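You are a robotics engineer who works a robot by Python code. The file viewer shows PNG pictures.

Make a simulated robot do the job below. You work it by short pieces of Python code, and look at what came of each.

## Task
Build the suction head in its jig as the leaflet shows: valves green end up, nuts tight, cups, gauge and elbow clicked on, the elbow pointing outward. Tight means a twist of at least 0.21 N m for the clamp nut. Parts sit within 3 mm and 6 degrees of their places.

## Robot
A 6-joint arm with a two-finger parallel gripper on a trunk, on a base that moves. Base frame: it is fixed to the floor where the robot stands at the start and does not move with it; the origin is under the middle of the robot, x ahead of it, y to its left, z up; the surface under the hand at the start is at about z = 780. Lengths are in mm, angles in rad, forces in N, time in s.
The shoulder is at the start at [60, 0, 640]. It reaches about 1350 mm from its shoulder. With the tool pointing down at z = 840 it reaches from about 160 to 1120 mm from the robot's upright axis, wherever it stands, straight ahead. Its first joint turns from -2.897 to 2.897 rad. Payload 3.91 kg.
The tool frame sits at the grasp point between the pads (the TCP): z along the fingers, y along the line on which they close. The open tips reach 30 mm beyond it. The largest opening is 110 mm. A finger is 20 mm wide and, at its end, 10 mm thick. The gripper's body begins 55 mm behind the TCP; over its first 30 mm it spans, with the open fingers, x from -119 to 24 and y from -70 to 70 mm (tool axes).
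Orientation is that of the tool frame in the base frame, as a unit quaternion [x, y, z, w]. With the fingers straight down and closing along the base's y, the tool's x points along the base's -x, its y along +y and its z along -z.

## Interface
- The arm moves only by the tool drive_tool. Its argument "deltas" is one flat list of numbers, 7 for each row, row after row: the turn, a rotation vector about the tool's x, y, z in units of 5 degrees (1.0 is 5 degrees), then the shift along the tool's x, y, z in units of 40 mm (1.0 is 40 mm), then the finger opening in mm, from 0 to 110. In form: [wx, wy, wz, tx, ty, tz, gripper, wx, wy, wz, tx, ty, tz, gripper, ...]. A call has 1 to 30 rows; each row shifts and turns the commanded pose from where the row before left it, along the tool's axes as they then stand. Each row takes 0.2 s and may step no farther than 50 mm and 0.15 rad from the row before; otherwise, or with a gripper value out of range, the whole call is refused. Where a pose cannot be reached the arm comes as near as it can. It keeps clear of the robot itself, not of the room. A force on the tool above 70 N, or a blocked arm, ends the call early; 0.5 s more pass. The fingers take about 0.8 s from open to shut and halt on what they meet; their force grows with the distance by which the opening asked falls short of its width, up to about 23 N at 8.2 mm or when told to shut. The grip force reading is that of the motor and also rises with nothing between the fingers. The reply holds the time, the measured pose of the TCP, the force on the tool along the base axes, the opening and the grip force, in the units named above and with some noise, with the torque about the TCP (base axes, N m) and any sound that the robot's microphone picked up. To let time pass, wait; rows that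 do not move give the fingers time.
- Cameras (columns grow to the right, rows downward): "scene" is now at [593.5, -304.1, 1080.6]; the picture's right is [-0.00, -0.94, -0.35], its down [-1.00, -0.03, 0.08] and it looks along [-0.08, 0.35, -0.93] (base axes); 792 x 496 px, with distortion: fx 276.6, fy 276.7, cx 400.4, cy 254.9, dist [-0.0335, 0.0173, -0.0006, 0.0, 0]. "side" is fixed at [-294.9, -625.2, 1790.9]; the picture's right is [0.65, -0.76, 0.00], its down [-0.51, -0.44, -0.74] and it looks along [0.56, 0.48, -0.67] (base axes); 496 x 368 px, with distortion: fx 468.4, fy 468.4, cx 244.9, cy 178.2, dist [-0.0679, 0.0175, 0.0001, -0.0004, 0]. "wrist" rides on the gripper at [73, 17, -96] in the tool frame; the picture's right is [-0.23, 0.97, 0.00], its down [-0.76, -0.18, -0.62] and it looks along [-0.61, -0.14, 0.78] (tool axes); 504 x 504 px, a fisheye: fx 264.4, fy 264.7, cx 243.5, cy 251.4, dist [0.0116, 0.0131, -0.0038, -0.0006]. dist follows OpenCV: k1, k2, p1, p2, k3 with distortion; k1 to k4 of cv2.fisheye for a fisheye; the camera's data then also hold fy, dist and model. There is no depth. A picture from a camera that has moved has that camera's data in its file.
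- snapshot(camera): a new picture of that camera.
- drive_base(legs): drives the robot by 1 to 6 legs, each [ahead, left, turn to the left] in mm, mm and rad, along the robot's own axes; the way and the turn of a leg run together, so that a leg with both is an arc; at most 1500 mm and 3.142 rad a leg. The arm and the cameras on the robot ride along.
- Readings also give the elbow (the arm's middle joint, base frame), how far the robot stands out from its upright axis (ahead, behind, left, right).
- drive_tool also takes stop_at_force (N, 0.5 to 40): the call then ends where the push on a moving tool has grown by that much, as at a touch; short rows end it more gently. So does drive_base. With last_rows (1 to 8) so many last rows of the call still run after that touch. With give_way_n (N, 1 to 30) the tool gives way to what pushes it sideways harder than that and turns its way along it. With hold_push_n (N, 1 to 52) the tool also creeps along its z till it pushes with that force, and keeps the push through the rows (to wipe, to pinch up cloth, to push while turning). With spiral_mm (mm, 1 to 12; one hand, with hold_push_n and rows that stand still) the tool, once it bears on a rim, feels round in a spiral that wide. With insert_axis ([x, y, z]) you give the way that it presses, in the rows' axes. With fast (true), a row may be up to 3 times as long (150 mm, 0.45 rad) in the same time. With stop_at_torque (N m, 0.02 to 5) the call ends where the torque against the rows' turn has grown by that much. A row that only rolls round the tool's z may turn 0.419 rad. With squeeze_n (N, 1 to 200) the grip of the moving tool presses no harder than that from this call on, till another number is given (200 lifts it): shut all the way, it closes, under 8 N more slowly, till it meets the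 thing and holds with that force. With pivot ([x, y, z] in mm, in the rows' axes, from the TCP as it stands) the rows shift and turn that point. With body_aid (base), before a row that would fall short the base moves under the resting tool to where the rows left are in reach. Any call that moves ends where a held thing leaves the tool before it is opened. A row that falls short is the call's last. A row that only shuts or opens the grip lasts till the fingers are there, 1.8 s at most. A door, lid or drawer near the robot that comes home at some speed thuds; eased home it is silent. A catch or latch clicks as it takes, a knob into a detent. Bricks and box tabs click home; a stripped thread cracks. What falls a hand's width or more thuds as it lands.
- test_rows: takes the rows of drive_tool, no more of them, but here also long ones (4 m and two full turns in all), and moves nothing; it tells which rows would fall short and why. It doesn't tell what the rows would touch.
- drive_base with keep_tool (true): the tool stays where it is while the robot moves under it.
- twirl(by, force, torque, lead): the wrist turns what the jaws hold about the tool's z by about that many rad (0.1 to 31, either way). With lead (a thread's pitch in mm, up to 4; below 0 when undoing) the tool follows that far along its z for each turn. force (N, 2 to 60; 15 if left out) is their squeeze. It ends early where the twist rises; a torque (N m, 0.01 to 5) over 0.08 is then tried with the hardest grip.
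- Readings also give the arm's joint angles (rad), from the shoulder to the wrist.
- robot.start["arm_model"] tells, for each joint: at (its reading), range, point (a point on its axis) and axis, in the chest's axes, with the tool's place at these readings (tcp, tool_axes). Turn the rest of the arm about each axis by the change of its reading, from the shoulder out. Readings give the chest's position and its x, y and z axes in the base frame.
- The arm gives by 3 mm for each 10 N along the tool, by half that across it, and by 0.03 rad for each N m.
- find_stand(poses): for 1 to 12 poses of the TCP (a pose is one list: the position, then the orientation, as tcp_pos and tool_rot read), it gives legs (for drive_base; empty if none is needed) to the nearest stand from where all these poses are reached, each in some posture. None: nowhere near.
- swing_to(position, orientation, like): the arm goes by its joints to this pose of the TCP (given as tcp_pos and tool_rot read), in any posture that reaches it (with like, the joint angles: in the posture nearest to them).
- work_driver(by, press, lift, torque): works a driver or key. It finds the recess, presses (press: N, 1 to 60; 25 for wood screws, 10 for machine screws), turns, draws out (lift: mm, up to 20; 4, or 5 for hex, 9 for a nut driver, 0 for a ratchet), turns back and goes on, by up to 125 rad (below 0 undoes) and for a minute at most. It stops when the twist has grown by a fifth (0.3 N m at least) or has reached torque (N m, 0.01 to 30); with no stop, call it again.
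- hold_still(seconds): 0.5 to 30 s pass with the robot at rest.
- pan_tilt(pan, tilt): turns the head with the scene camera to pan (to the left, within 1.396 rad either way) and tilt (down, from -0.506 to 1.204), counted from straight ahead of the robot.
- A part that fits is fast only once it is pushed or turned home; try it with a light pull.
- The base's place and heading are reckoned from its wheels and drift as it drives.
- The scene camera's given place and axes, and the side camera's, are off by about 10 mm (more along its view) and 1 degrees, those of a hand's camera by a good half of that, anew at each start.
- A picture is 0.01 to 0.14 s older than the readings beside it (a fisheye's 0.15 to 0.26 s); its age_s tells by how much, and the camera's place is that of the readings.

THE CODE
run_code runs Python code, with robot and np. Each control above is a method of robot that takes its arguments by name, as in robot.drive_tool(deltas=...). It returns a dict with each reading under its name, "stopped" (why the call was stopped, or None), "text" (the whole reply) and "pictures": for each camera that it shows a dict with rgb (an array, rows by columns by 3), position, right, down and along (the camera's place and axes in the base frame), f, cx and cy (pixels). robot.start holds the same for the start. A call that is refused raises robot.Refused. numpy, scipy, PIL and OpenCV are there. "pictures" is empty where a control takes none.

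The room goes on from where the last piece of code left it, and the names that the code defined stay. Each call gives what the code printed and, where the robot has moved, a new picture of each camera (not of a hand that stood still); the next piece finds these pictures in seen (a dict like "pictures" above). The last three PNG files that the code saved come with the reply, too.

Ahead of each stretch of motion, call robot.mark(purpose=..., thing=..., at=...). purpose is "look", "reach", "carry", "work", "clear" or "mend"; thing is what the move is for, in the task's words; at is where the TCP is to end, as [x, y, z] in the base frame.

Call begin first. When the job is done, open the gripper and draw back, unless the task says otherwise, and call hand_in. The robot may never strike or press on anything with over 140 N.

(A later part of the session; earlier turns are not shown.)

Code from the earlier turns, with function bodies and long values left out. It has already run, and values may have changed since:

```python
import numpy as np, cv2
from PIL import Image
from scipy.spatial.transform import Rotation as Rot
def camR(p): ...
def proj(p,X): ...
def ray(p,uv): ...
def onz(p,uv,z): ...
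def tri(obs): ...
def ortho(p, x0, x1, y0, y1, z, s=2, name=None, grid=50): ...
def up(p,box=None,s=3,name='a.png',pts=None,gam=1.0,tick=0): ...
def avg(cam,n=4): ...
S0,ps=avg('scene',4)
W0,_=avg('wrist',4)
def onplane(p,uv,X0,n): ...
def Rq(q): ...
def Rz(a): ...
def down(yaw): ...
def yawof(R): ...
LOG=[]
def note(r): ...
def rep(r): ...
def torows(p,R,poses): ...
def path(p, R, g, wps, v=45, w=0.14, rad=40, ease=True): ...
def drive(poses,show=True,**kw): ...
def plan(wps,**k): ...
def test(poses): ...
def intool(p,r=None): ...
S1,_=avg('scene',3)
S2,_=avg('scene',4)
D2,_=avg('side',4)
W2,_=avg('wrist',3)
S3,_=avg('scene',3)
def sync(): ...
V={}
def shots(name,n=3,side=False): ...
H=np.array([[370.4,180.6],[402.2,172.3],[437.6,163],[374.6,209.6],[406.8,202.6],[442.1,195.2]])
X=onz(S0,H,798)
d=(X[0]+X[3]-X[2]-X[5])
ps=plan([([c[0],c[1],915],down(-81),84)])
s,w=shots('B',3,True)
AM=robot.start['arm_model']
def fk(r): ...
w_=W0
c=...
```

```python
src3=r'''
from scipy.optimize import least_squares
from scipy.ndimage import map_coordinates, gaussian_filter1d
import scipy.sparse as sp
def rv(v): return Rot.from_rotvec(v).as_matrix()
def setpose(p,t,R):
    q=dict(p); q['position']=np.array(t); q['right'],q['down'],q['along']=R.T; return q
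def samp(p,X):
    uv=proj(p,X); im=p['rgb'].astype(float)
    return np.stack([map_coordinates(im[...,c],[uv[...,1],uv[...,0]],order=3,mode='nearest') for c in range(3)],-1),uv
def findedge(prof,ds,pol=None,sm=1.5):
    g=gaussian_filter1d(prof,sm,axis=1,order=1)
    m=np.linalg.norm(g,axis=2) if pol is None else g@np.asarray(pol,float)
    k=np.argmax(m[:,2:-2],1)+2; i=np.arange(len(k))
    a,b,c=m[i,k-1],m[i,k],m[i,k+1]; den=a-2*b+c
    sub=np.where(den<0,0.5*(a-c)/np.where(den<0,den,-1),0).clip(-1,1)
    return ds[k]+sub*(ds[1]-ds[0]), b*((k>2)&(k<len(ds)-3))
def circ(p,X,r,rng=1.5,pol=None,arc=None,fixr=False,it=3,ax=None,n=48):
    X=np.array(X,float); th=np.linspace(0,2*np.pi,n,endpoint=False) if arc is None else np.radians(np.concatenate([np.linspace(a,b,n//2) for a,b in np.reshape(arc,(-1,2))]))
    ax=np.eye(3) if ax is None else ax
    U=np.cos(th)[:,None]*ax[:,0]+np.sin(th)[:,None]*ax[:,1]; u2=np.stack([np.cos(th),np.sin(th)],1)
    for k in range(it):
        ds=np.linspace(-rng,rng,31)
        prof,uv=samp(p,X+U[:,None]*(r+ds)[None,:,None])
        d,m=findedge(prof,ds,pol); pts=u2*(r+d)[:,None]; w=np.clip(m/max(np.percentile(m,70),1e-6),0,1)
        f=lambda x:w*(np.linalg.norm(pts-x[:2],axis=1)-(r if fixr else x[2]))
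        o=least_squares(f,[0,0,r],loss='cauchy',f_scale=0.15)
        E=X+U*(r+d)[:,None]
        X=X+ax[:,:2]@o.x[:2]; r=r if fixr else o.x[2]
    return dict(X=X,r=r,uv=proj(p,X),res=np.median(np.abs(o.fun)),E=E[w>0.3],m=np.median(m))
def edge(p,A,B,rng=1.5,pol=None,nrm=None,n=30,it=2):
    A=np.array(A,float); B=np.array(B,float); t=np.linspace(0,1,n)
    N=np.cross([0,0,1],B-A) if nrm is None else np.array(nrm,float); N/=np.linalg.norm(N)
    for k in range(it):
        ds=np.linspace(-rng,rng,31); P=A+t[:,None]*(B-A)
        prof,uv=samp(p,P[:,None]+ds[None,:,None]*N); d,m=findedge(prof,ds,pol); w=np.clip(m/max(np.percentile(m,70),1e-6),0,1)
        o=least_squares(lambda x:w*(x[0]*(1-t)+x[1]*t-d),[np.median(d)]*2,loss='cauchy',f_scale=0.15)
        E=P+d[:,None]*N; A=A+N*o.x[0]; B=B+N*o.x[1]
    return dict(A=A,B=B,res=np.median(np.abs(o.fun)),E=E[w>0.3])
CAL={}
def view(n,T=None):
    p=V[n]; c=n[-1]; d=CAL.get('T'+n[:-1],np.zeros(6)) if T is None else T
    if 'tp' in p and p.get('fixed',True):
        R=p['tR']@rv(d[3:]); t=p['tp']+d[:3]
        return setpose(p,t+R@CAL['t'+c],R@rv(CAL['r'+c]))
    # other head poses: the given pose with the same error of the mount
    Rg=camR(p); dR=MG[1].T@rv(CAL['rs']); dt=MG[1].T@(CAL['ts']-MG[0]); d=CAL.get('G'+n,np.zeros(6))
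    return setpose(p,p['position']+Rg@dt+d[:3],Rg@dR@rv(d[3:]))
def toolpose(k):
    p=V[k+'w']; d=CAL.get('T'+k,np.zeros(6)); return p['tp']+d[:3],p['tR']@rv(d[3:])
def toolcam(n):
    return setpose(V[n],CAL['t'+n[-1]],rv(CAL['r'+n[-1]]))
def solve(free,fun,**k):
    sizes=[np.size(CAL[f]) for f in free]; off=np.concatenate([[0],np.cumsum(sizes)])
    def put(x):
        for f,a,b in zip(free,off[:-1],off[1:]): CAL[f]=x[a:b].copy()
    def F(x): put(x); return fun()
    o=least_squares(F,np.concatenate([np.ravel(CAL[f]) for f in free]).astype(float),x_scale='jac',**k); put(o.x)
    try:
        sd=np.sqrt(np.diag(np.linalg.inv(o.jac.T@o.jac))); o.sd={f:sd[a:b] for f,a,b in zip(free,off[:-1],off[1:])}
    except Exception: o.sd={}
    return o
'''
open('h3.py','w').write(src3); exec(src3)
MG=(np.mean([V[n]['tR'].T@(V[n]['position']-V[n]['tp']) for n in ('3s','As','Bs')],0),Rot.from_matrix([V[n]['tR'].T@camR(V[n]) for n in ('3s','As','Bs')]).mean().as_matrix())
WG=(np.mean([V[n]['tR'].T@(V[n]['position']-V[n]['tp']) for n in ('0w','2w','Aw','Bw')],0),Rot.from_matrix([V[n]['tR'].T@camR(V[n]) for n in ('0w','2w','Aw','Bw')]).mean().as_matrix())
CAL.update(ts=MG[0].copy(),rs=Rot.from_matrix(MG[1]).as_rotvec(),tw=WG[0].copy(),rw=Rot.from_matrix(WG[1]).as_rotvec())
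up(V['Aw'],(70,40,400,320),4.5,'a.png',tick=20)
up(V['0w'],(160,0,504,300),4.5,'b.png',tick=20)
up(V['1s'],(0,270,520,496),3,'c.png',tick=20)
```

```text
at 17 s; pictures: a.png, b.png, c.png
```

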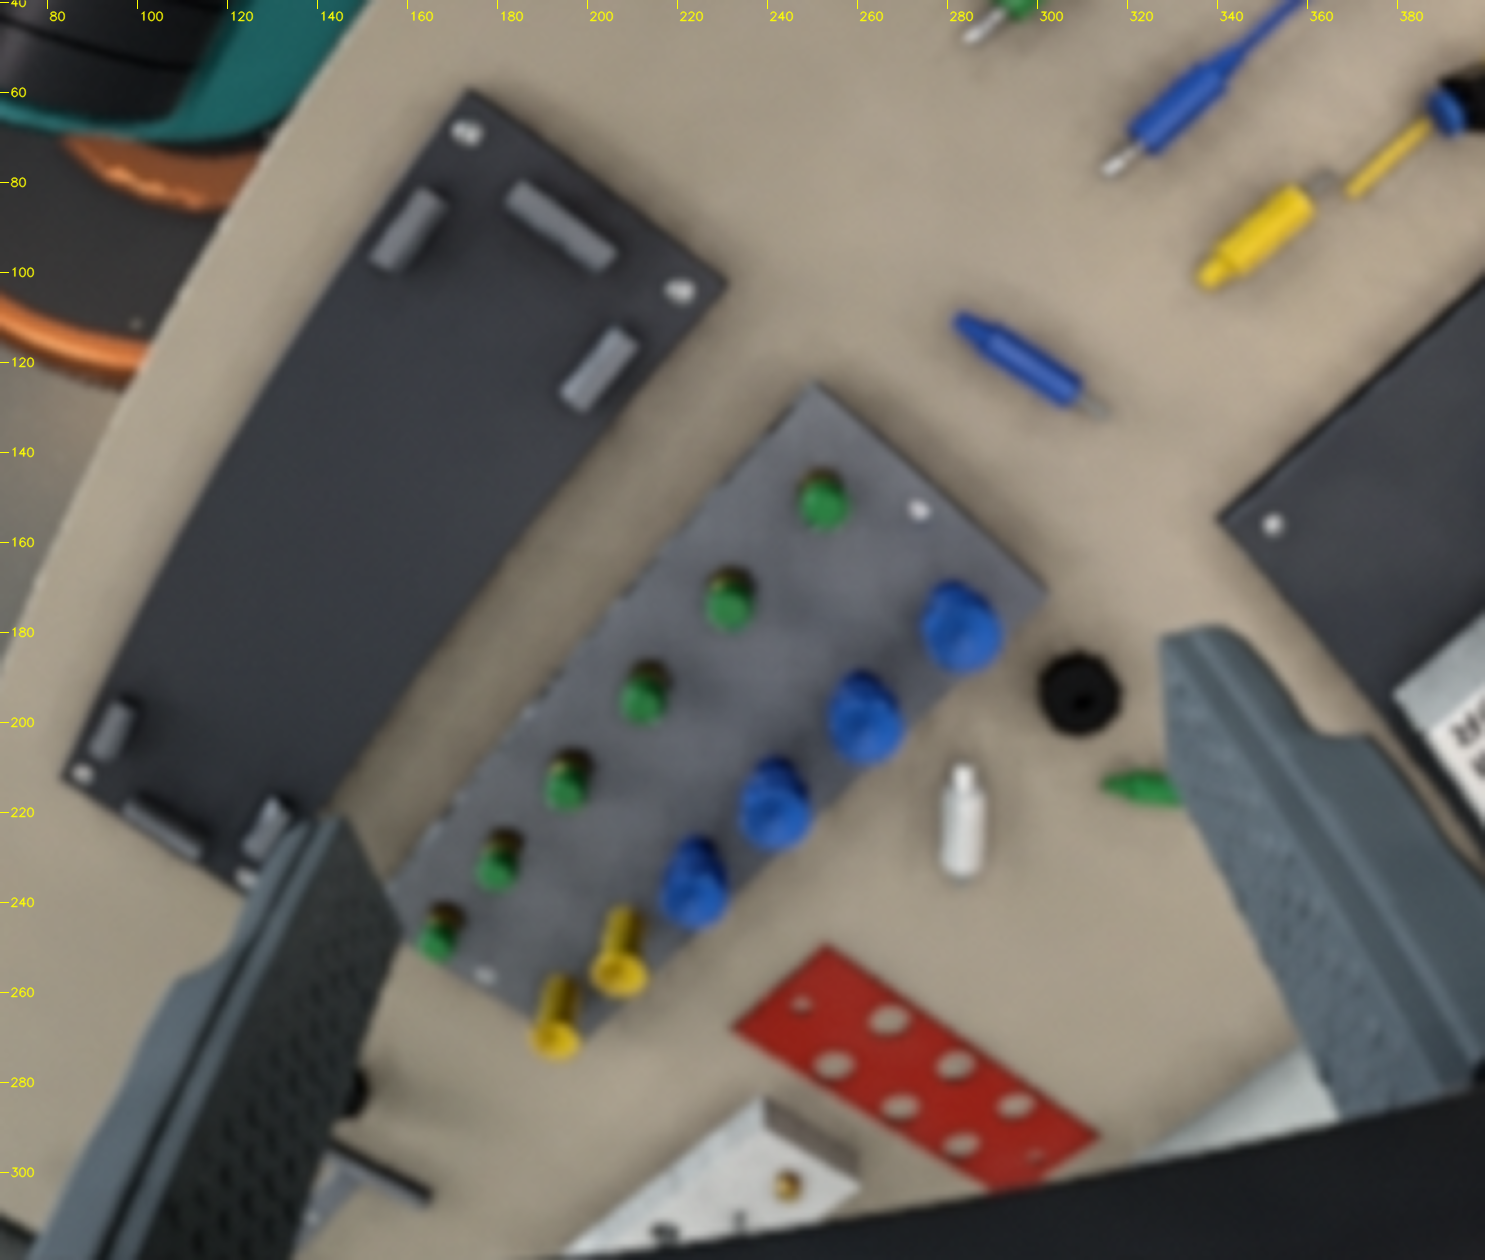

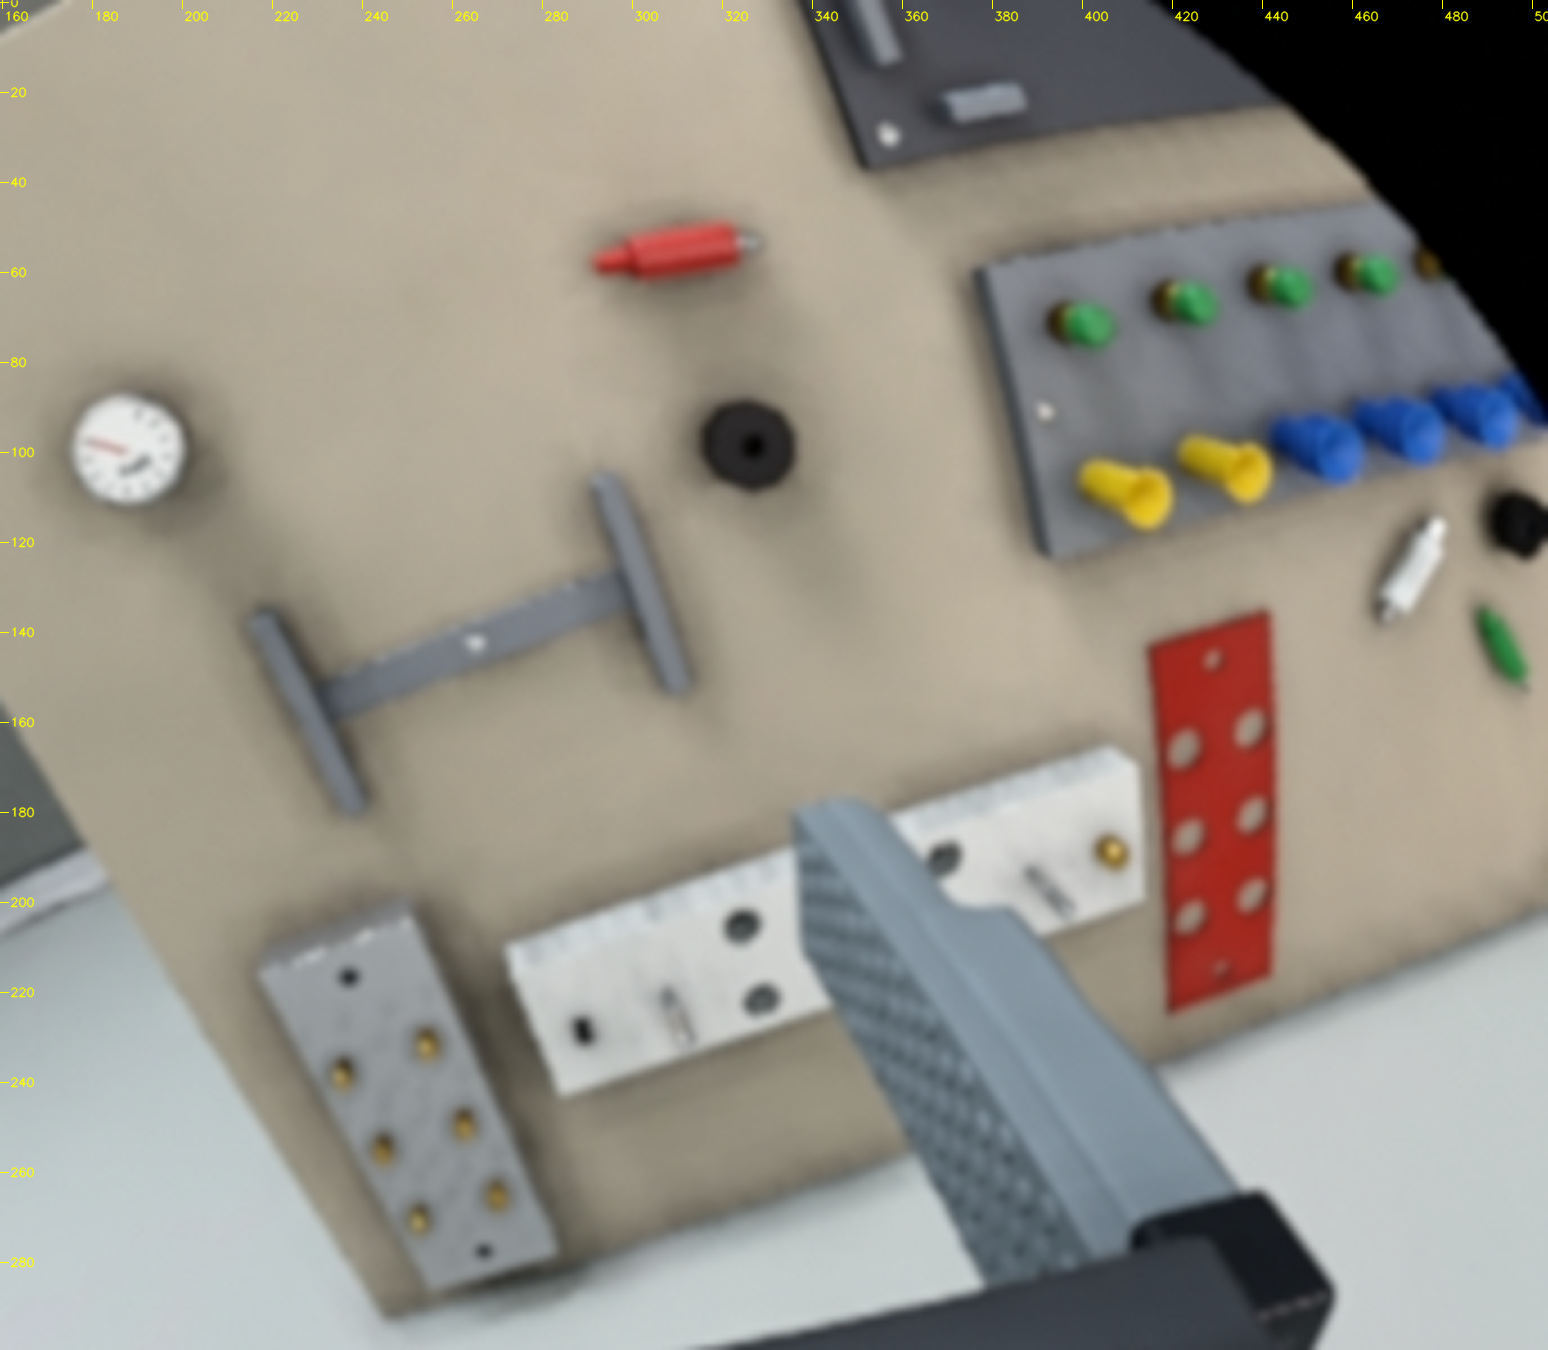

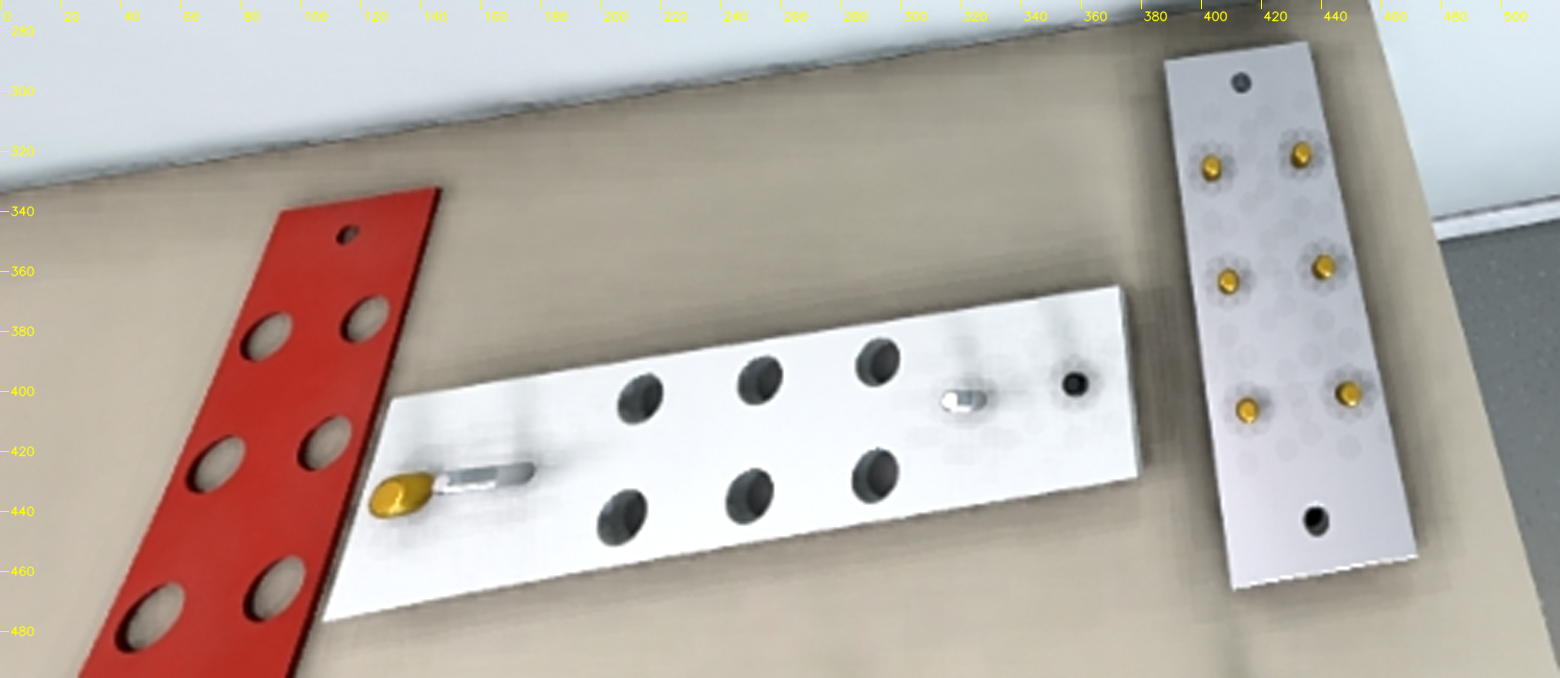

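```python
OB={}
def add(v,x0,y0,s,sig=0.6,**k):
    for n,(a,b) in k.items(): OB[(v,n)]=(np.array([x0+(a+.5)/s-.5,y0+(b+.5)/s-.5]),sig)
add('0s',170,270,6,js0=(388,742),js1=(435,1017),js2=(1241,816),js3=(1299,1166),rs0=(321,400),rs1=(1057,378),ps=(101,116),rc0=(274,222),rc1=(335,577),rc2=(1054,143),rc3=(1131,601),jc1=(418,1039),jc3=(1354,1204))
add('0s',250,100,5,gc0=(85,238),gc1=(181,833),gc2=(244,175),gc3=(344,808),bc0=(307,432),bc1=(341,663),bc2=(1366,141),bh0=(604,405),bh1=(763,364),bh2=(940,318),bh3=(625,550),bh4=(786,516),bh5=(963,479))
add('0s',0,0,2,hs=(1031,613),ph0=(1163,60),ph1=(1205,401),ga=(1228,837))
add('As',380,30,4,js0=(142,852),js1=(293,1059),js2=(1223,151),js3=(1306,483),jc1=(277,1094),jc3=(1359,486))
add('As',0,0,2,rs0=(720,325),ps=(472,268),rc0=(637,240),rc1=(770,419),rc3=(1299,45))
add('Aw',70,40,4.5,js1=(467,132),js0=(680,291),js3=(83,773),rs0=(918,510),rs1=(485,974),ps=(1272,524),rc0=(1049,592),rc1=(812,380),jc1=(470,88),jc3=(61,777),gc0=(1102,1135),gc1=(826,943),gc3=(730,1027),bc0=(860,1187))
add('0w',160,0,4.5,js2=(888,134),rs1=(1044,411),hs=(475,643),rc2=(1054,560),rc3=(987,268),gc0=(1272,974),gc1=(1269,609),gc2=(1168,1015),gc3=(1149,645),bc0=(1144,899),bc2=(562,1097),ph0=(484,1251),ph1=(348,976),ga=(129,449),bh5=(742,925),bh2=(761,999),bh3=(943,858))
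add('1s',0,270,3,gc0=(280,211),gc2=(436,187),bc0=(391,399),bc1=(322,622),bc2=(1119,286),bc3=(1138,477),ph0=(1241,82),ph1=(1316,521),bh0=(640,398),bh1=(759,380),bh2=(878,362),bh3=(622,517),bh4=(749,496),bh5=(875,476))
add('Bs',0,0,2,js2=(1517,732),rs1=(1223,790),hs=(1366,158),rc2=(1094,772),rc3=(1365,771),gc0=(573,911),gc1=(943,911),gc2=(548,826),gc3=(954,825),bc0=(720,832),bc1=(876,832),bh2=(723,401),bh1=(732,539),bh0=(740,653),bh5=(853,400),bh4=(849,539),bh3=(846,652))
add('Bw',0,0,2.5,js2=(17,410),rs1=(118,268),rc3=(55,335),gc3=(307,71),bc0=(590,19),bc1=(404,77),bc2=(730,645),bc3=(604,669),ph1=(589,748),bh0=(615,274),bh1=(642,384),bh2=(666,483),bh3=(516,300),bh4=(549,406),bh5=(579,502))
def ba(extra=None,xfree=(),show=True):
    names=sorted({n for v,n in OB}); vs=sorted({v for v,n in OB})
    names=[n for n in names if sum((v,n) in OB for v in vs)>1]
    for n in names:
        if 'X'+n not in CAL: CAL['X'+n]=tri([(view(v),OB[v,n][0]) for v in vs if (v,n) in OB])[0]
    tk=sorted({('T'+v[:-1]) if 'tp' in V[v] else 'G'+v for v in vs})
    for t in tk: CAL.setdefault(t,np.zeros(6))
    per={v:[n for n in names if (v,n) in OB] for v in vs}
    UV={v:np.array([OB[v,n][0] for n in per[v]]) for v in vs}; SG={v:np.array([OB[v,n][1] for n in per[v]])[:,None] for v in vs}
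    def F():
        o=[((proj(view(v),np.array([CAL['X'+n] for n in per[v]]))-UV[v])/SG[v]).ravel() for v in vs if per[v]]
        o=[x/(1+x*x/4)**.25 for x in o]
        for t in tk: o.append(CAL[t]/(np.array([.3]*3+[.0012]*3) if t[0]=='T' else np.array([.7]*3+[.002]*3)))
        o+=[(CAL['ts']-MG[0])/10,(CAL['tw']-WG[0])/6]
        if extra: o.append(extra())
        return np.concatenate(o)
    o=solve(['ts','rs','tw','rw']+list(xfree)+tk+['X'+n for n in names],F)
    if show:
        print('cost',o.cost,len(o.fun),len(o.x))
        for k in ['ts','tw']+list(xfree): print(k,CAL[k],o.sd.get(k))
        print('drs',Rot.from_matrix(MG[1].T@rv(CAL['rs'])).as_rotvec()*1000,o.sd['rs']*1000,'drw',Rot.from_matrix(WG[1].T@rv(CAL['rw'])).as_rotvec()*1000,o.sd['rw']*1000)
        for t in tk: print(t,CAL[t][:3],CAL[t][3:]*1000)
        for v in vs:
            if not per[v]: continue
            e=proj(view(v),np.array([CAL['X'+n] for n in per[v]]))-UV[v]
            print(v,'rms %.2f'%np.sqrt((e**2).mean()),[(n,np.round(x,1).tolist()) for n,x in zip(per[v],e) if np.linalg.norm(x)>1])
    return o,names
o,names=ba()
for n in names: print(n,CAL['X'+n],o.sd['X'+n])
```

```text
cost 19.8814790179573 272 135
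ts [-65.32  -4.23 -18.09] [0.58 0.58 1.24]
tw [ 70.93  20.4  -96.67] [1.03 0.77 1.27]
drs [  1.65 -20.19  -6.86] [2.11 2.21 1.6 ] drw [-0.71  4.06  9.91] [2.61 2.5  1.78]
G0s [-0.07 -0.11  0.15] [ 0.12  1.66 -0.17]
G1s [ 0.06 -0.22  0.05] [-0.12  0.7   0.45]
T0 [ 0.03  0.12 -0.04] [-0.34  0.33 -0.01]
TA [-0.05 -0.08  0.2 ] [ 0.71 -0.19  0.1 ]
TB [ 0.03  0.03 -0.2 ] [-1.17 -0.09  0.12]
0s rms 0.22 []
0w rms 0.28 []
1s rms 0.15 []
As rms 0.18 []
Aw rms 0.27 []
Bs rms 0.22 []
Bw rms 0.32 [('js2', [0.8, -0.7])]
bc0 [650.97 -80.81 800.83] [0.58 0.86 1.4 ]
bc1 [595.72 -90.1  800.54] [0.6  0.92 1.48]
bc2 [ 688.82 -313.54  802.11] [0.64 0.64 1.7 ]
bc3 [ 634.33 -322.74  801.93] [0.63 0.75 1.8 ]
bh0 [ 652.09 -161.38  800.66] [0.53 0.79 1.52]
bh1 [ 658.19 -198.91  800.64] [0.52 0.72 1.56]
bh2 [ 664.33 -236.44  800.84] [0.52 0.65 1.6 ]
bh3 [ 620.53 -166.62  800.37] [0.52 0.76 1.5 ]
bh4 [ 626.67 -204.02  800.53] [0.51 0.7  1.56]
bh5 [ 632.76 -241.57  800.65] [0.5  0.62 1.59]
ga [ 437.78 -394.74  800.14] [0.94 0.8  2.43]
gc0 [712.29   9.19 782.59] [0.76 1.23 1.47]
gc1 [548.28 -20.   782.53] [0.71 1.04 1.44]
gc2 [721.6  -46.56 782.84] [0.95 1.88 1.97]
gc3 [558.28 -75.34 782.27] [0.64 0.86 1.46]
hs [ 523.5  -312.46  783.97] [0.68 0.57 1.7 ]
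jc1 [258.2   86.25 786.71] [1.05 0.95 1.75]
jc3 [ 306.01 -186.27  786.71] [0.83 0.89 1.64]
js0 [340.49  90.62 787.32] [0.87 0.91 1.7 ]
js1 [267.39  77.86 787.6 ] [1.01 0.93 1.73]
js2 [ 385.35 -162.03  788.92] [0.68 0.71 1.5 ]
js3 [ 312.26 -174.89  788.66] [0.81 0.88 1.62]
ph0 [ 761.69 -354.99  799.76] [1.61 0.76 3.01]
ph1 [ 623.2  -376.53  799.79] [0.56 0.66 1.83]
ps [501.44 190.83 790.05] [0.9  1.14 1.78]
rc0 [478.82 119.09 790.49] [0.81 0.95 1.71]
rc1 [384.41 102.67 789.95] [0.85 0.94 1.8 ]
rc2 [ 521.54 -121.91  791.94] [0.75 1.07 1.64]
rc3 [ 427.38 -138.02  791.69] [0.63 0.71 1.46]
rs0 [432.94 103.18 791.4 ] [0.78 0.91 1.69]
rs1 [ 472.85 -122.25  792.86] [0.69 0.78 1.47]
at 17 s; pictures: none, as the robot has not moved
```

```python
def mosaic(items,name,cols=3):
    ims=[up(*a,name=None,**k) for a,k in items]
    h=max(i.shape[0] for i in ims); w=max(i.shape[1] for i in ims)
    rows=(len(ims)+cols-1)//cols; M=np.zeros((rows*h,cols*w,3),np.uint8)
    for j,i in enumerate(ims): M[(j//cols)*h:(j//cols)*h+i.shape[0],(j%cols)*w:(j%cols)*w+i.shape[1]]=i
    Image.fromarray(M).save(name)
V['3s']['gap']=110.1; V['2w']['gap']=110.1; V['0w']['gap']=110.1
it=[]
for n,(a,b) in [('3s',(130,370)),('As',(150,370)),('Bs',(175,370)),('3s',(590,380)),('As',(570,380)),('Bs',(535,380))]:
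    it.append(((V[n],(a,b,a+70,b+70),7),dict(tick=10)))
mosaic(it,'a.png')
it=[]
for n,(a,b) in [('0w',(110,205)),('Aw',(110,205)),('Bw',(125,205)),('0w',(320,165)),('Aw',(310,165)),('Bw',(295,165))]:
    it.append(((V[n],(a,b,a+70,b+70),7),dict(tick=10,gam=.7)))
mosaic(it,'b.png')
for g in (110.1,100.3,84.4):
    F=np.array([[sx*10,sy*g/2,30] for sy in (1,-1) for sx in (-1,1)])
    print(g,proj(toolcam('Bs'),F).tolist(),'\n   ',proj(toolcam('Bw'),F).tolist())
```

```text
110.1 [[165.0765754868418, 378.92726416575294], [190.42390301718874, 431.5064996394517], [615.5717915096515, 385.6009741153679], [591.9036534511639, 438.7885927615332]] 
    [[334.04648463805313, 208.80344581743807], [332.0697491340721, 176.89869090809196], [154.2448918004921, 245.37757171830407], [140.59173728866153, 219.05464864159188]]
100.3 [[184.51134438559436, 379.27001180038565], [207.85728856853405, 431.8358225341266], [595.0889570835958, 385.406097511128], [573.6223265104068, 438.507652776691]] 
    [[325.88381715544904, 210.29525990563133], [323.30957864761365, 178.39047457359197], [161.0885808810737, 243.8420696751829], [147.69237378743225, 217.1270298052295]]
84.4 [[216.02473777526495, 379.9255470731049], [236.1370076929843, 432.4648891903919], [562.0150110276752, 385.17006087719153], [544.1039959809509, 438.1348982182659]] 
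    [[312.45399707589274, 212.78461896896573], [308.8783185660802, 180.9385433990456], [172.55446252805103, 241.29528773572304], [159.641172428098, 213.94849009851444]]
at 17 s; pictures: a.png, b.png
```

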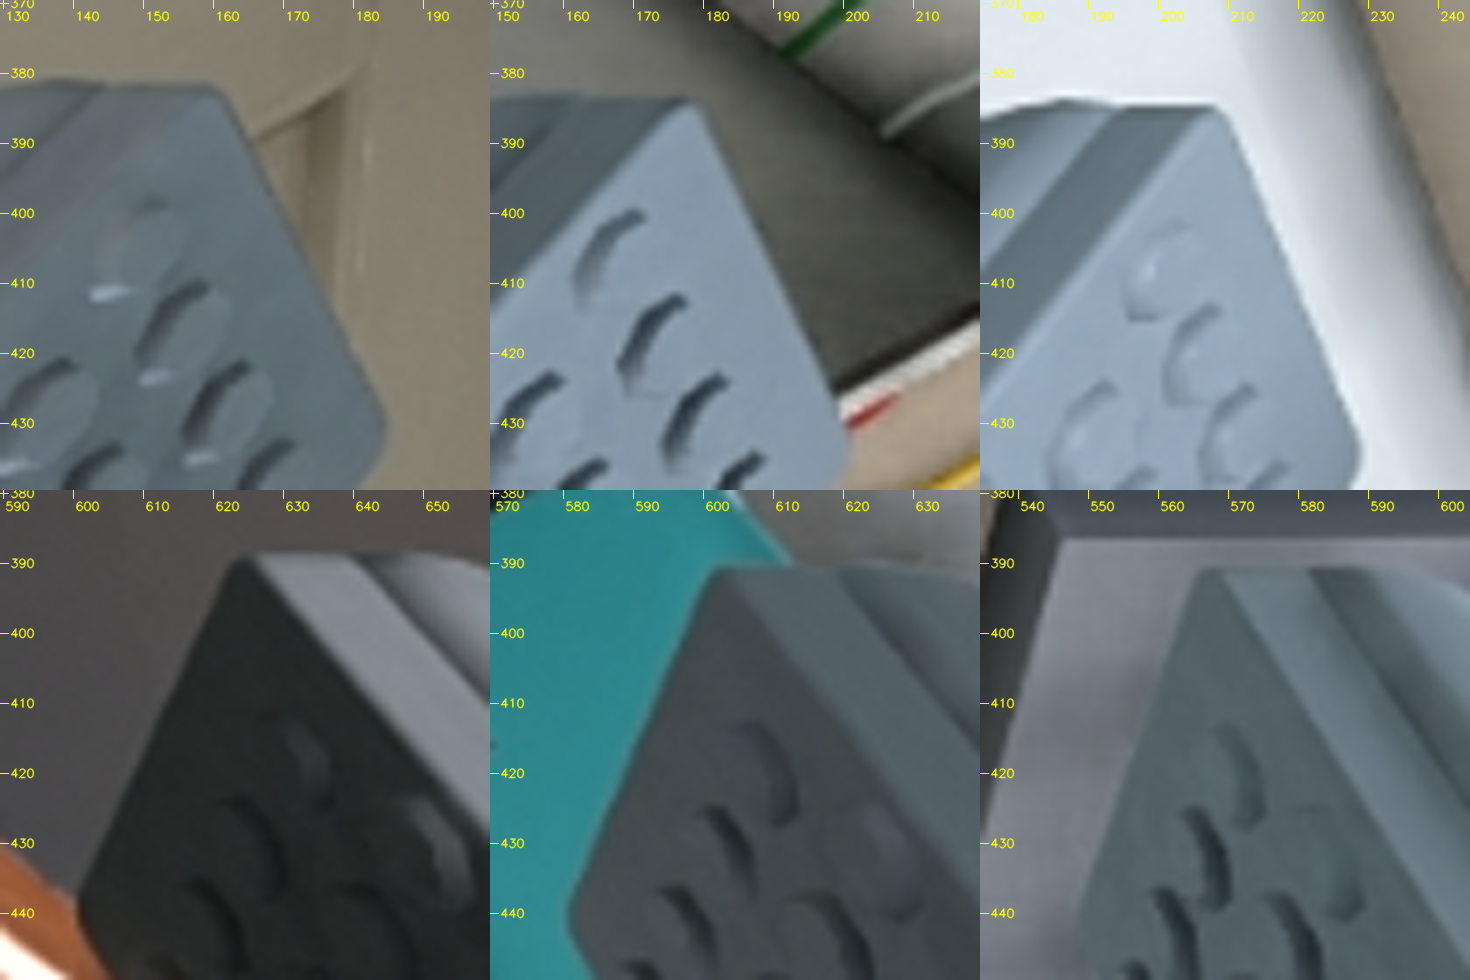

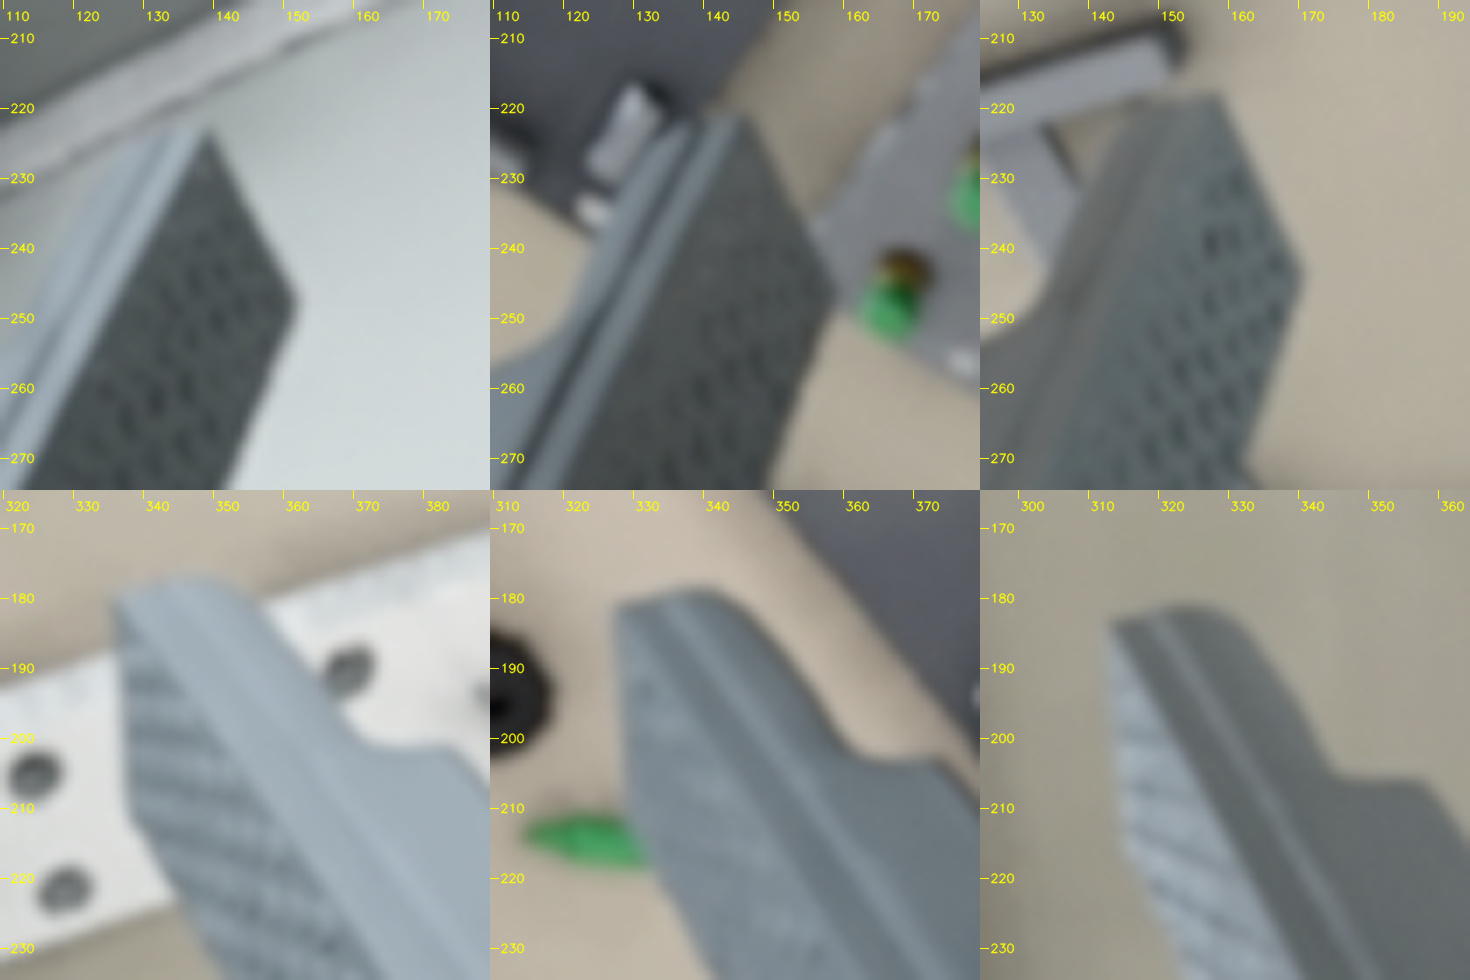

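```python
FO=[('s',110.1,[(160.6,381.8),(185.5,432.5),(623,388.6),(599.5,439.5)]),('s',100.3,[(178.8,383.7),(202,434),(601,390.6),(579.5,440.5)]),('s',84.4,[(209,384.7),(229.6,435),(566.2,390.6),(548,442)]),
    ('w',110.1,[(338,211.5),(335.2,179.8),(152.3,247.3),(139.2,222.5)]),('w',100.3,[(329.3,213),(327,181),(159,246),(146,220.8)]),('w',84.4,[(314.8,216),(312.5,183.3),(170.8,243.5),(158.4,217.7)])]
CAL['fing']=np.array([10.,30,0,0,0])
def fres():
    hw,zt,go,x0,y0=CAL['fing']; o=[]
    for c,g,uv in FO:
        F=np.array([[x0+sx*hw,y0+sy*(g+go)/2,zt] for sy in (1,-1) for sx in (-1,1)])
        o.append((proj(toolcam('B'+c),F)-uv).ravel()/1.0)
    return np.concatenate(o)
LEV=[['bc0','bc1','bc2','bc3','bh0','bh1','bh2','bh3','bh4','bh5'],['gc0','gc1','gc2','gc3'],['js0','js1','js2','js3'],['jc1','jc3'],['rc0','rc1','rc2','rc3'],['rs0','rs1'],['ph0','ph1']]
def extra():
    o=[fres(),[(CAL['fing'][1]-30)/.7,CAL['fing'][3]/.3,CAL['fing'][4]/.2]]
    for g in LEV:
        z=np.array([CAL['X'+n][2] for n in g]); o.append((z-z.mean())/.15)
    return np.concatenate(o)
o,names=ba(extra,['fing']); print(fres().round(1))
for n in names: print(n,CAL['X'+n],o.sd['X'+n])
```

```text
cost 45.00635389358789 351 140
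ts [-65.22  -4.4  -17.43] [0.34 0.25 0.61]
tw [ 71.97  20.06 -95.02] [0.48 0.37 0.67]
fing [ 9.58 29.7   1.86  0.03 -0.01] [0.09 0.59 0.36 0.26 0.18]
drs [  1.11 -21.8   -6.96] [1.39 1.7  1.18] drw [-2.85  5.79 10.19] [1.74 1.9  1.39]
G0s [-0.14 -0.37 -0.05] [ 0.36  1.7  -0.16]
G1s [-0.06 -0.26 -0.06] [-0.3   1.26  0.6 ]
T0 [0.05 0.15 0.01] [-0.74  0.25  0.28]
TA [-0.04 -0.09  0.25] [ 0.69 -0.07  0.02]
TB [ 0.03  0.05 -0.25] [-1.04 -0.22 -0.34]
0s rms 0.22 []
0w rms 0.31 []
1s rms 0.15 []
As rms 0.17 []
Aw rms 0.42 [('rc1', [0.6, 1.3])]
Bs rms 0.24 []
Bw rms 0.39 []
[-1.7  0.9 -1.3  0.8 -1.2  1.5 -1.3  1.9 -0.3 -0.6 -0.2 -0.3  0.  -0.8  0.   0.5  1.3 -1.   0.9 -0.7  1.3 -1.1  1.5 -1.4 -1.3 -1.  -0.1  0.   0.3  0.4  0.1
  0.  -0.8 -1.  -0.7  0.3  0.4  0.2  0.4 -0.2  0.2 -1.5 -0.7  0.6  0.1  0.1 -0.  -0.2]
bc0 [650.9  -80.17 799.67] [0.43 0.58 0.73]
bc1 [595.62 -89.66 799.65] [0.44 0.57 0.73]
bc2 [ 689.18 -313.4   799.66] [0.51 0.5  0.74]
bc3 [ 634.3  -322.71  799.65] [0.54 0.62 0.74]
bh0 [ 652.07 -160.86  799.63] [0.41 0.47 0.74]
bh1 [ 658.21 -198.46  799.62] [0.4  0.44 0.74]
bh2 [ 664.39 -236.07  799.62] [0.4  0.4  0.74]
bh3 [ 620.5  -166.25  799.61] [0.4  0.45 0.73]
bh4 [ 626.65 -203.64  799.61] [0.39 0.42 0.74]
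bh5 [ 632.75 -241.25  799.62] [0.39 0.39 0.74]
ga [ 437.65 -394.54  799.02] [0.87 0.75 1.87]
gc0 [712.43   9.97 781.74] [0.6  0.87 0.81]
gc1 [548.19 -19.54 781.72] [0.58 0.79 0.81]
gc2 [721.88 -45.6  781.73] [0.6  0.82 0.81]
gc3 [558.31 -75.2  781.71] [0.52 0.6  0.81]
hs [ 523.39 -312.29  782.92] [0.61 0.45 1.05]
jc1 [258.09  86.63 786.06] [0.85 0.74 0.96]
jc3 [ 305.89 -185.66  786.04] [0.7  0.73 0.95]
js0 [340.55  90.83 787.69] [0.68 0.68 0.8 ]
js1 [267.59  78.15 787.7 ] [0.78 0.7  0.8 ]
js2 [ 385.11 -161.79  787.73] [0.53 0.5  0.78]
js3 [ 312.04 -174.46  787.71] [0.66 0.64 0.79]
ph0 [ 762.03 -354.82  798.26] [0.87 0.56 1.29]
ph1 [ 623.23 -376.46  798.26] [0.49 0.56 1.27]
ps [501.23 191.06 789.83] [0.73 0.94 1.3 ]
rc0 [478.59 119.23 790.56] [0.63 0.68 0.78]
rc1 [384.5  102.71 790.56] [0.69 0.7  0.78]
rc2 [ 521.19 -121.18  790.58] [0.53 0.64 0.78]
rc3 [ 427.22 -137.75  790.58] [0.5  0.48 0.76]
rs0 [432.75 103.34 791.63] [0.62 0.66 0.85]
rs1 [ 472.69 -121.87  791.66] [0.57 0.56 0.84]
at 17 s; pictures: none, as the robot has not moved
```

```python
up(V['d'],(170,150,430,300),6,'a.png',tick=10,pts=proj(V['d'],[CAL['X'+n] for n in names]))
def ov(n,k,name):
    p=V[n]; t,R=toolpose(k)
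    G=np.array([[x,0,z] for x in (-125,-100,-75,-50,-25,0,25,50,75,100) for z in (0,-25,-50,-75,-100)]+[[sx*10,sy*V[k+'s']['gap']/2,30] for sx in (-1,1) for sy in (-1,1)])
    uv=proj(p,t+G@R.T); c=uv.mean(0)
    up(p,(c[0]-60,c[1]-70,c[0]+60,c[1]+40),9,name,pts=uv)
ov('Ad','A','b.png'); ov('Bd','B','c.png')
```

```text
at 17 s; pictures: a.png, b.png, c.png
```

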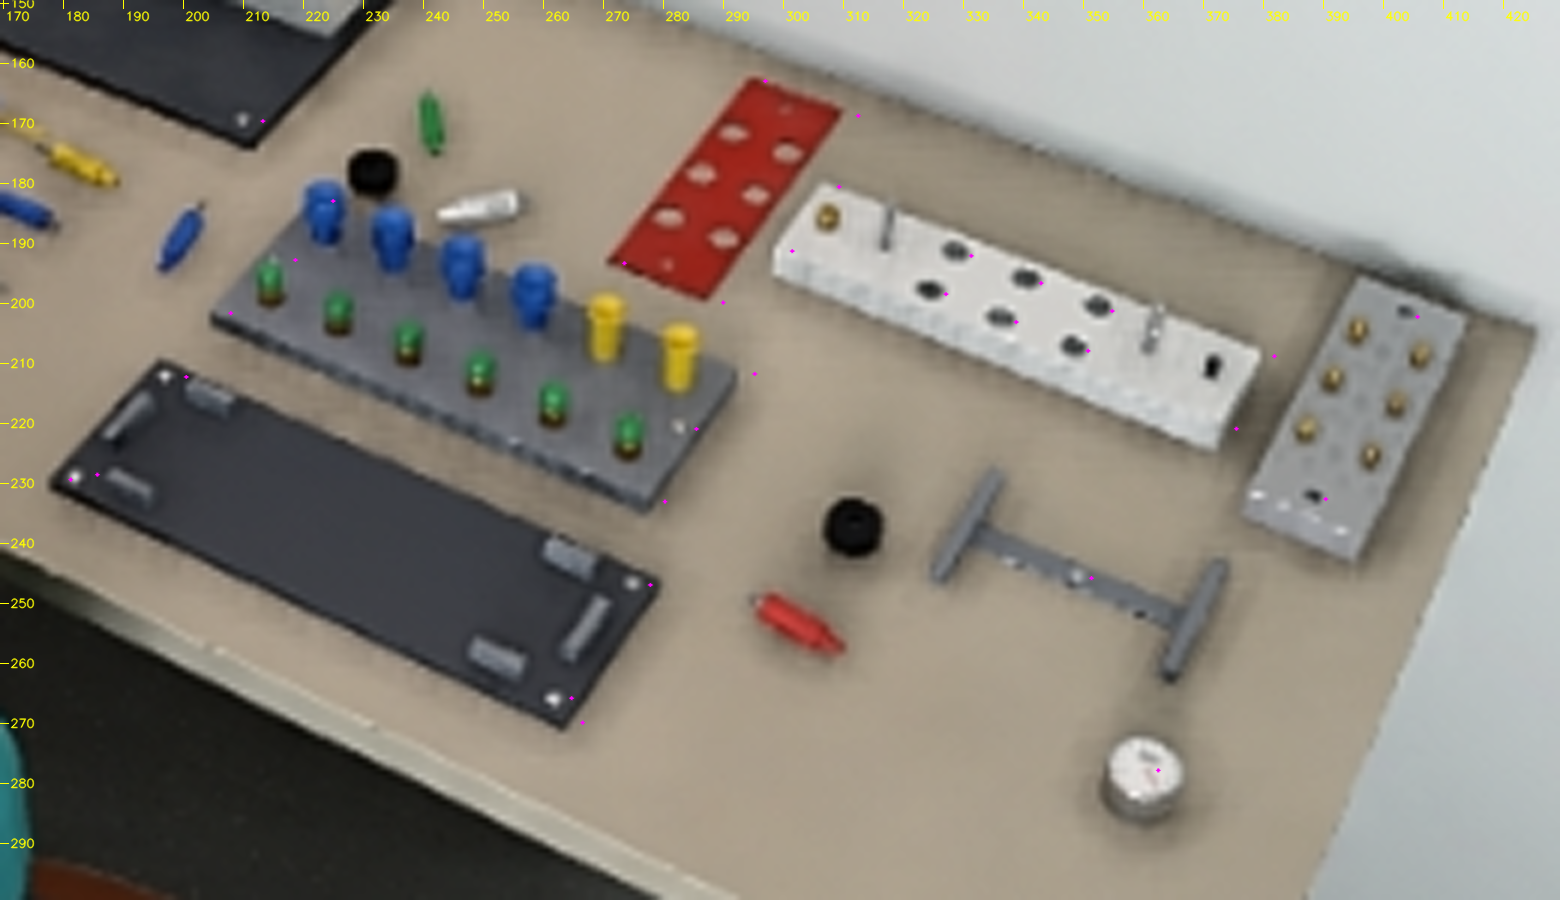

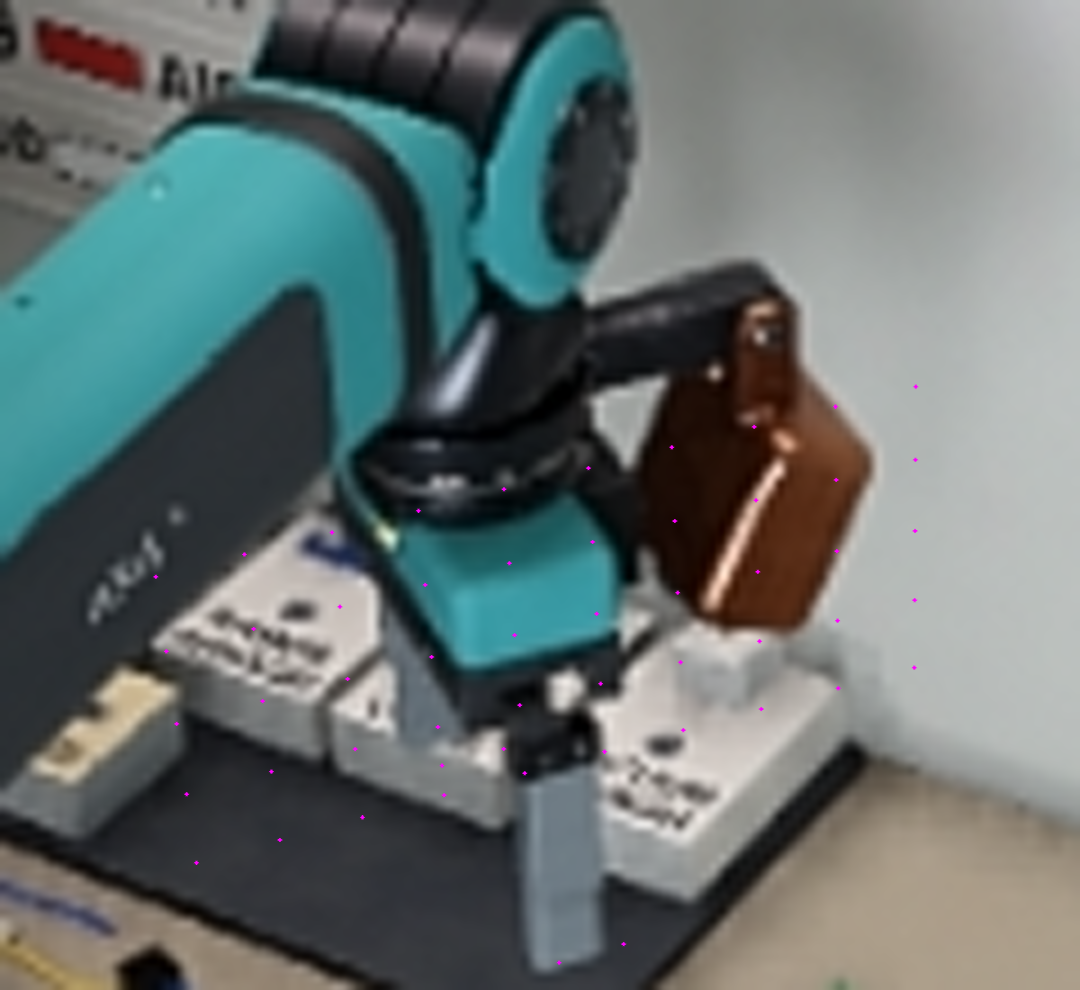

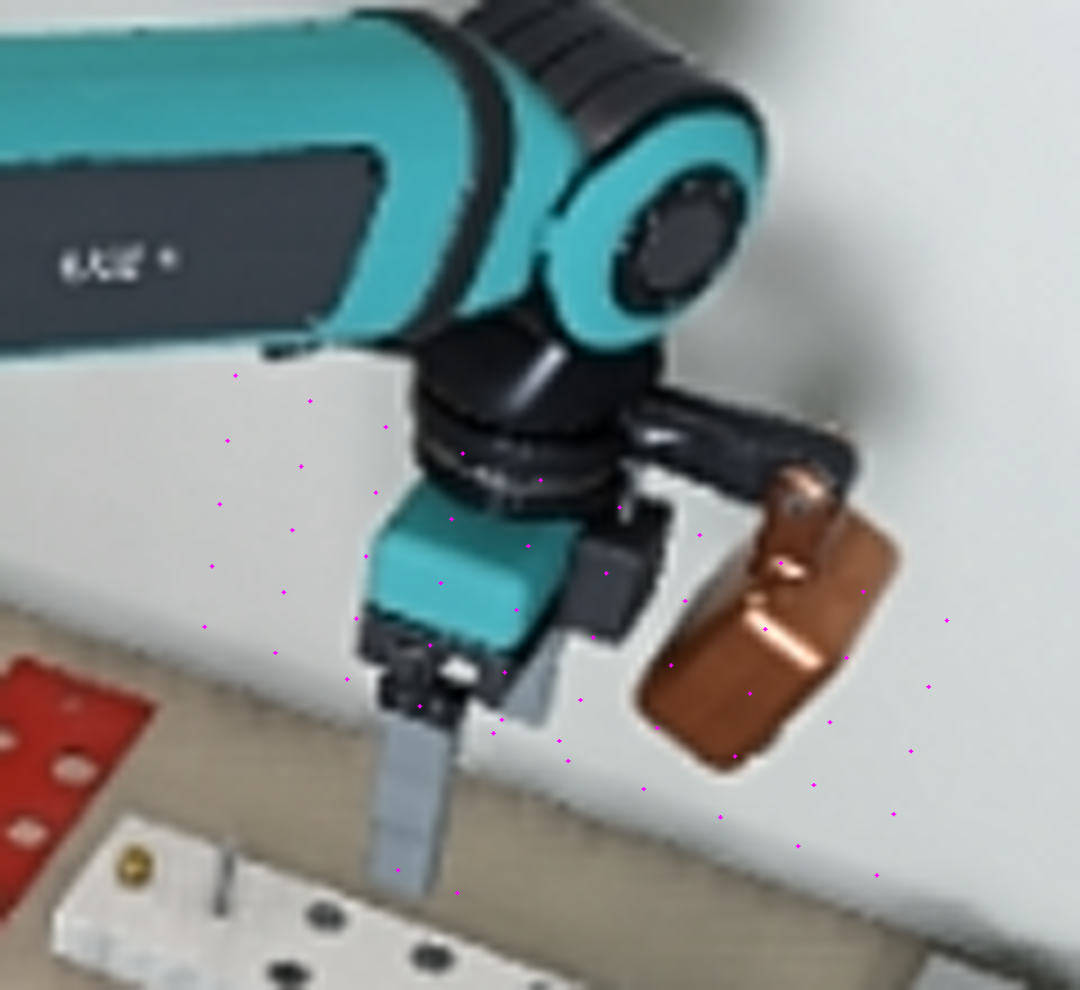

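```python
sync()
tg=np.array([642.45,-201.1,814])
robot.mark(purpose="reach",thing="manifold block",at=tg.tolist())
ps=plan([([642.45,-201.1,860],down(-80.7),78,30),(tg,down(-80.7),72,20)])
r=drive(ps)
s,w=shots('C',2)
up(view('Cs'),None,2,'a.png',pts=proj(view('Cs'),[CAL['X'+n] for n in LEV[0]]))
up(view('Cw'),None,2.5,'b.png',pts=proj(view('Cw'),[CAL['X'+n] for n in LEV[0]]))
```

```text
t 19.0 p [643.2, -200.0, 812.5] yaw -80.76 tz [   -0.     3. -1000.] F [-0.4, 0.5, 0.5] T [0.05, 0.06, 0.03] gap 72.5 0.2 stop None
    joints allow a turn about the tool's z of : [1.92, -4.014]
at 19 s; pictures: scene, wrist, side, a.png, b.png
```

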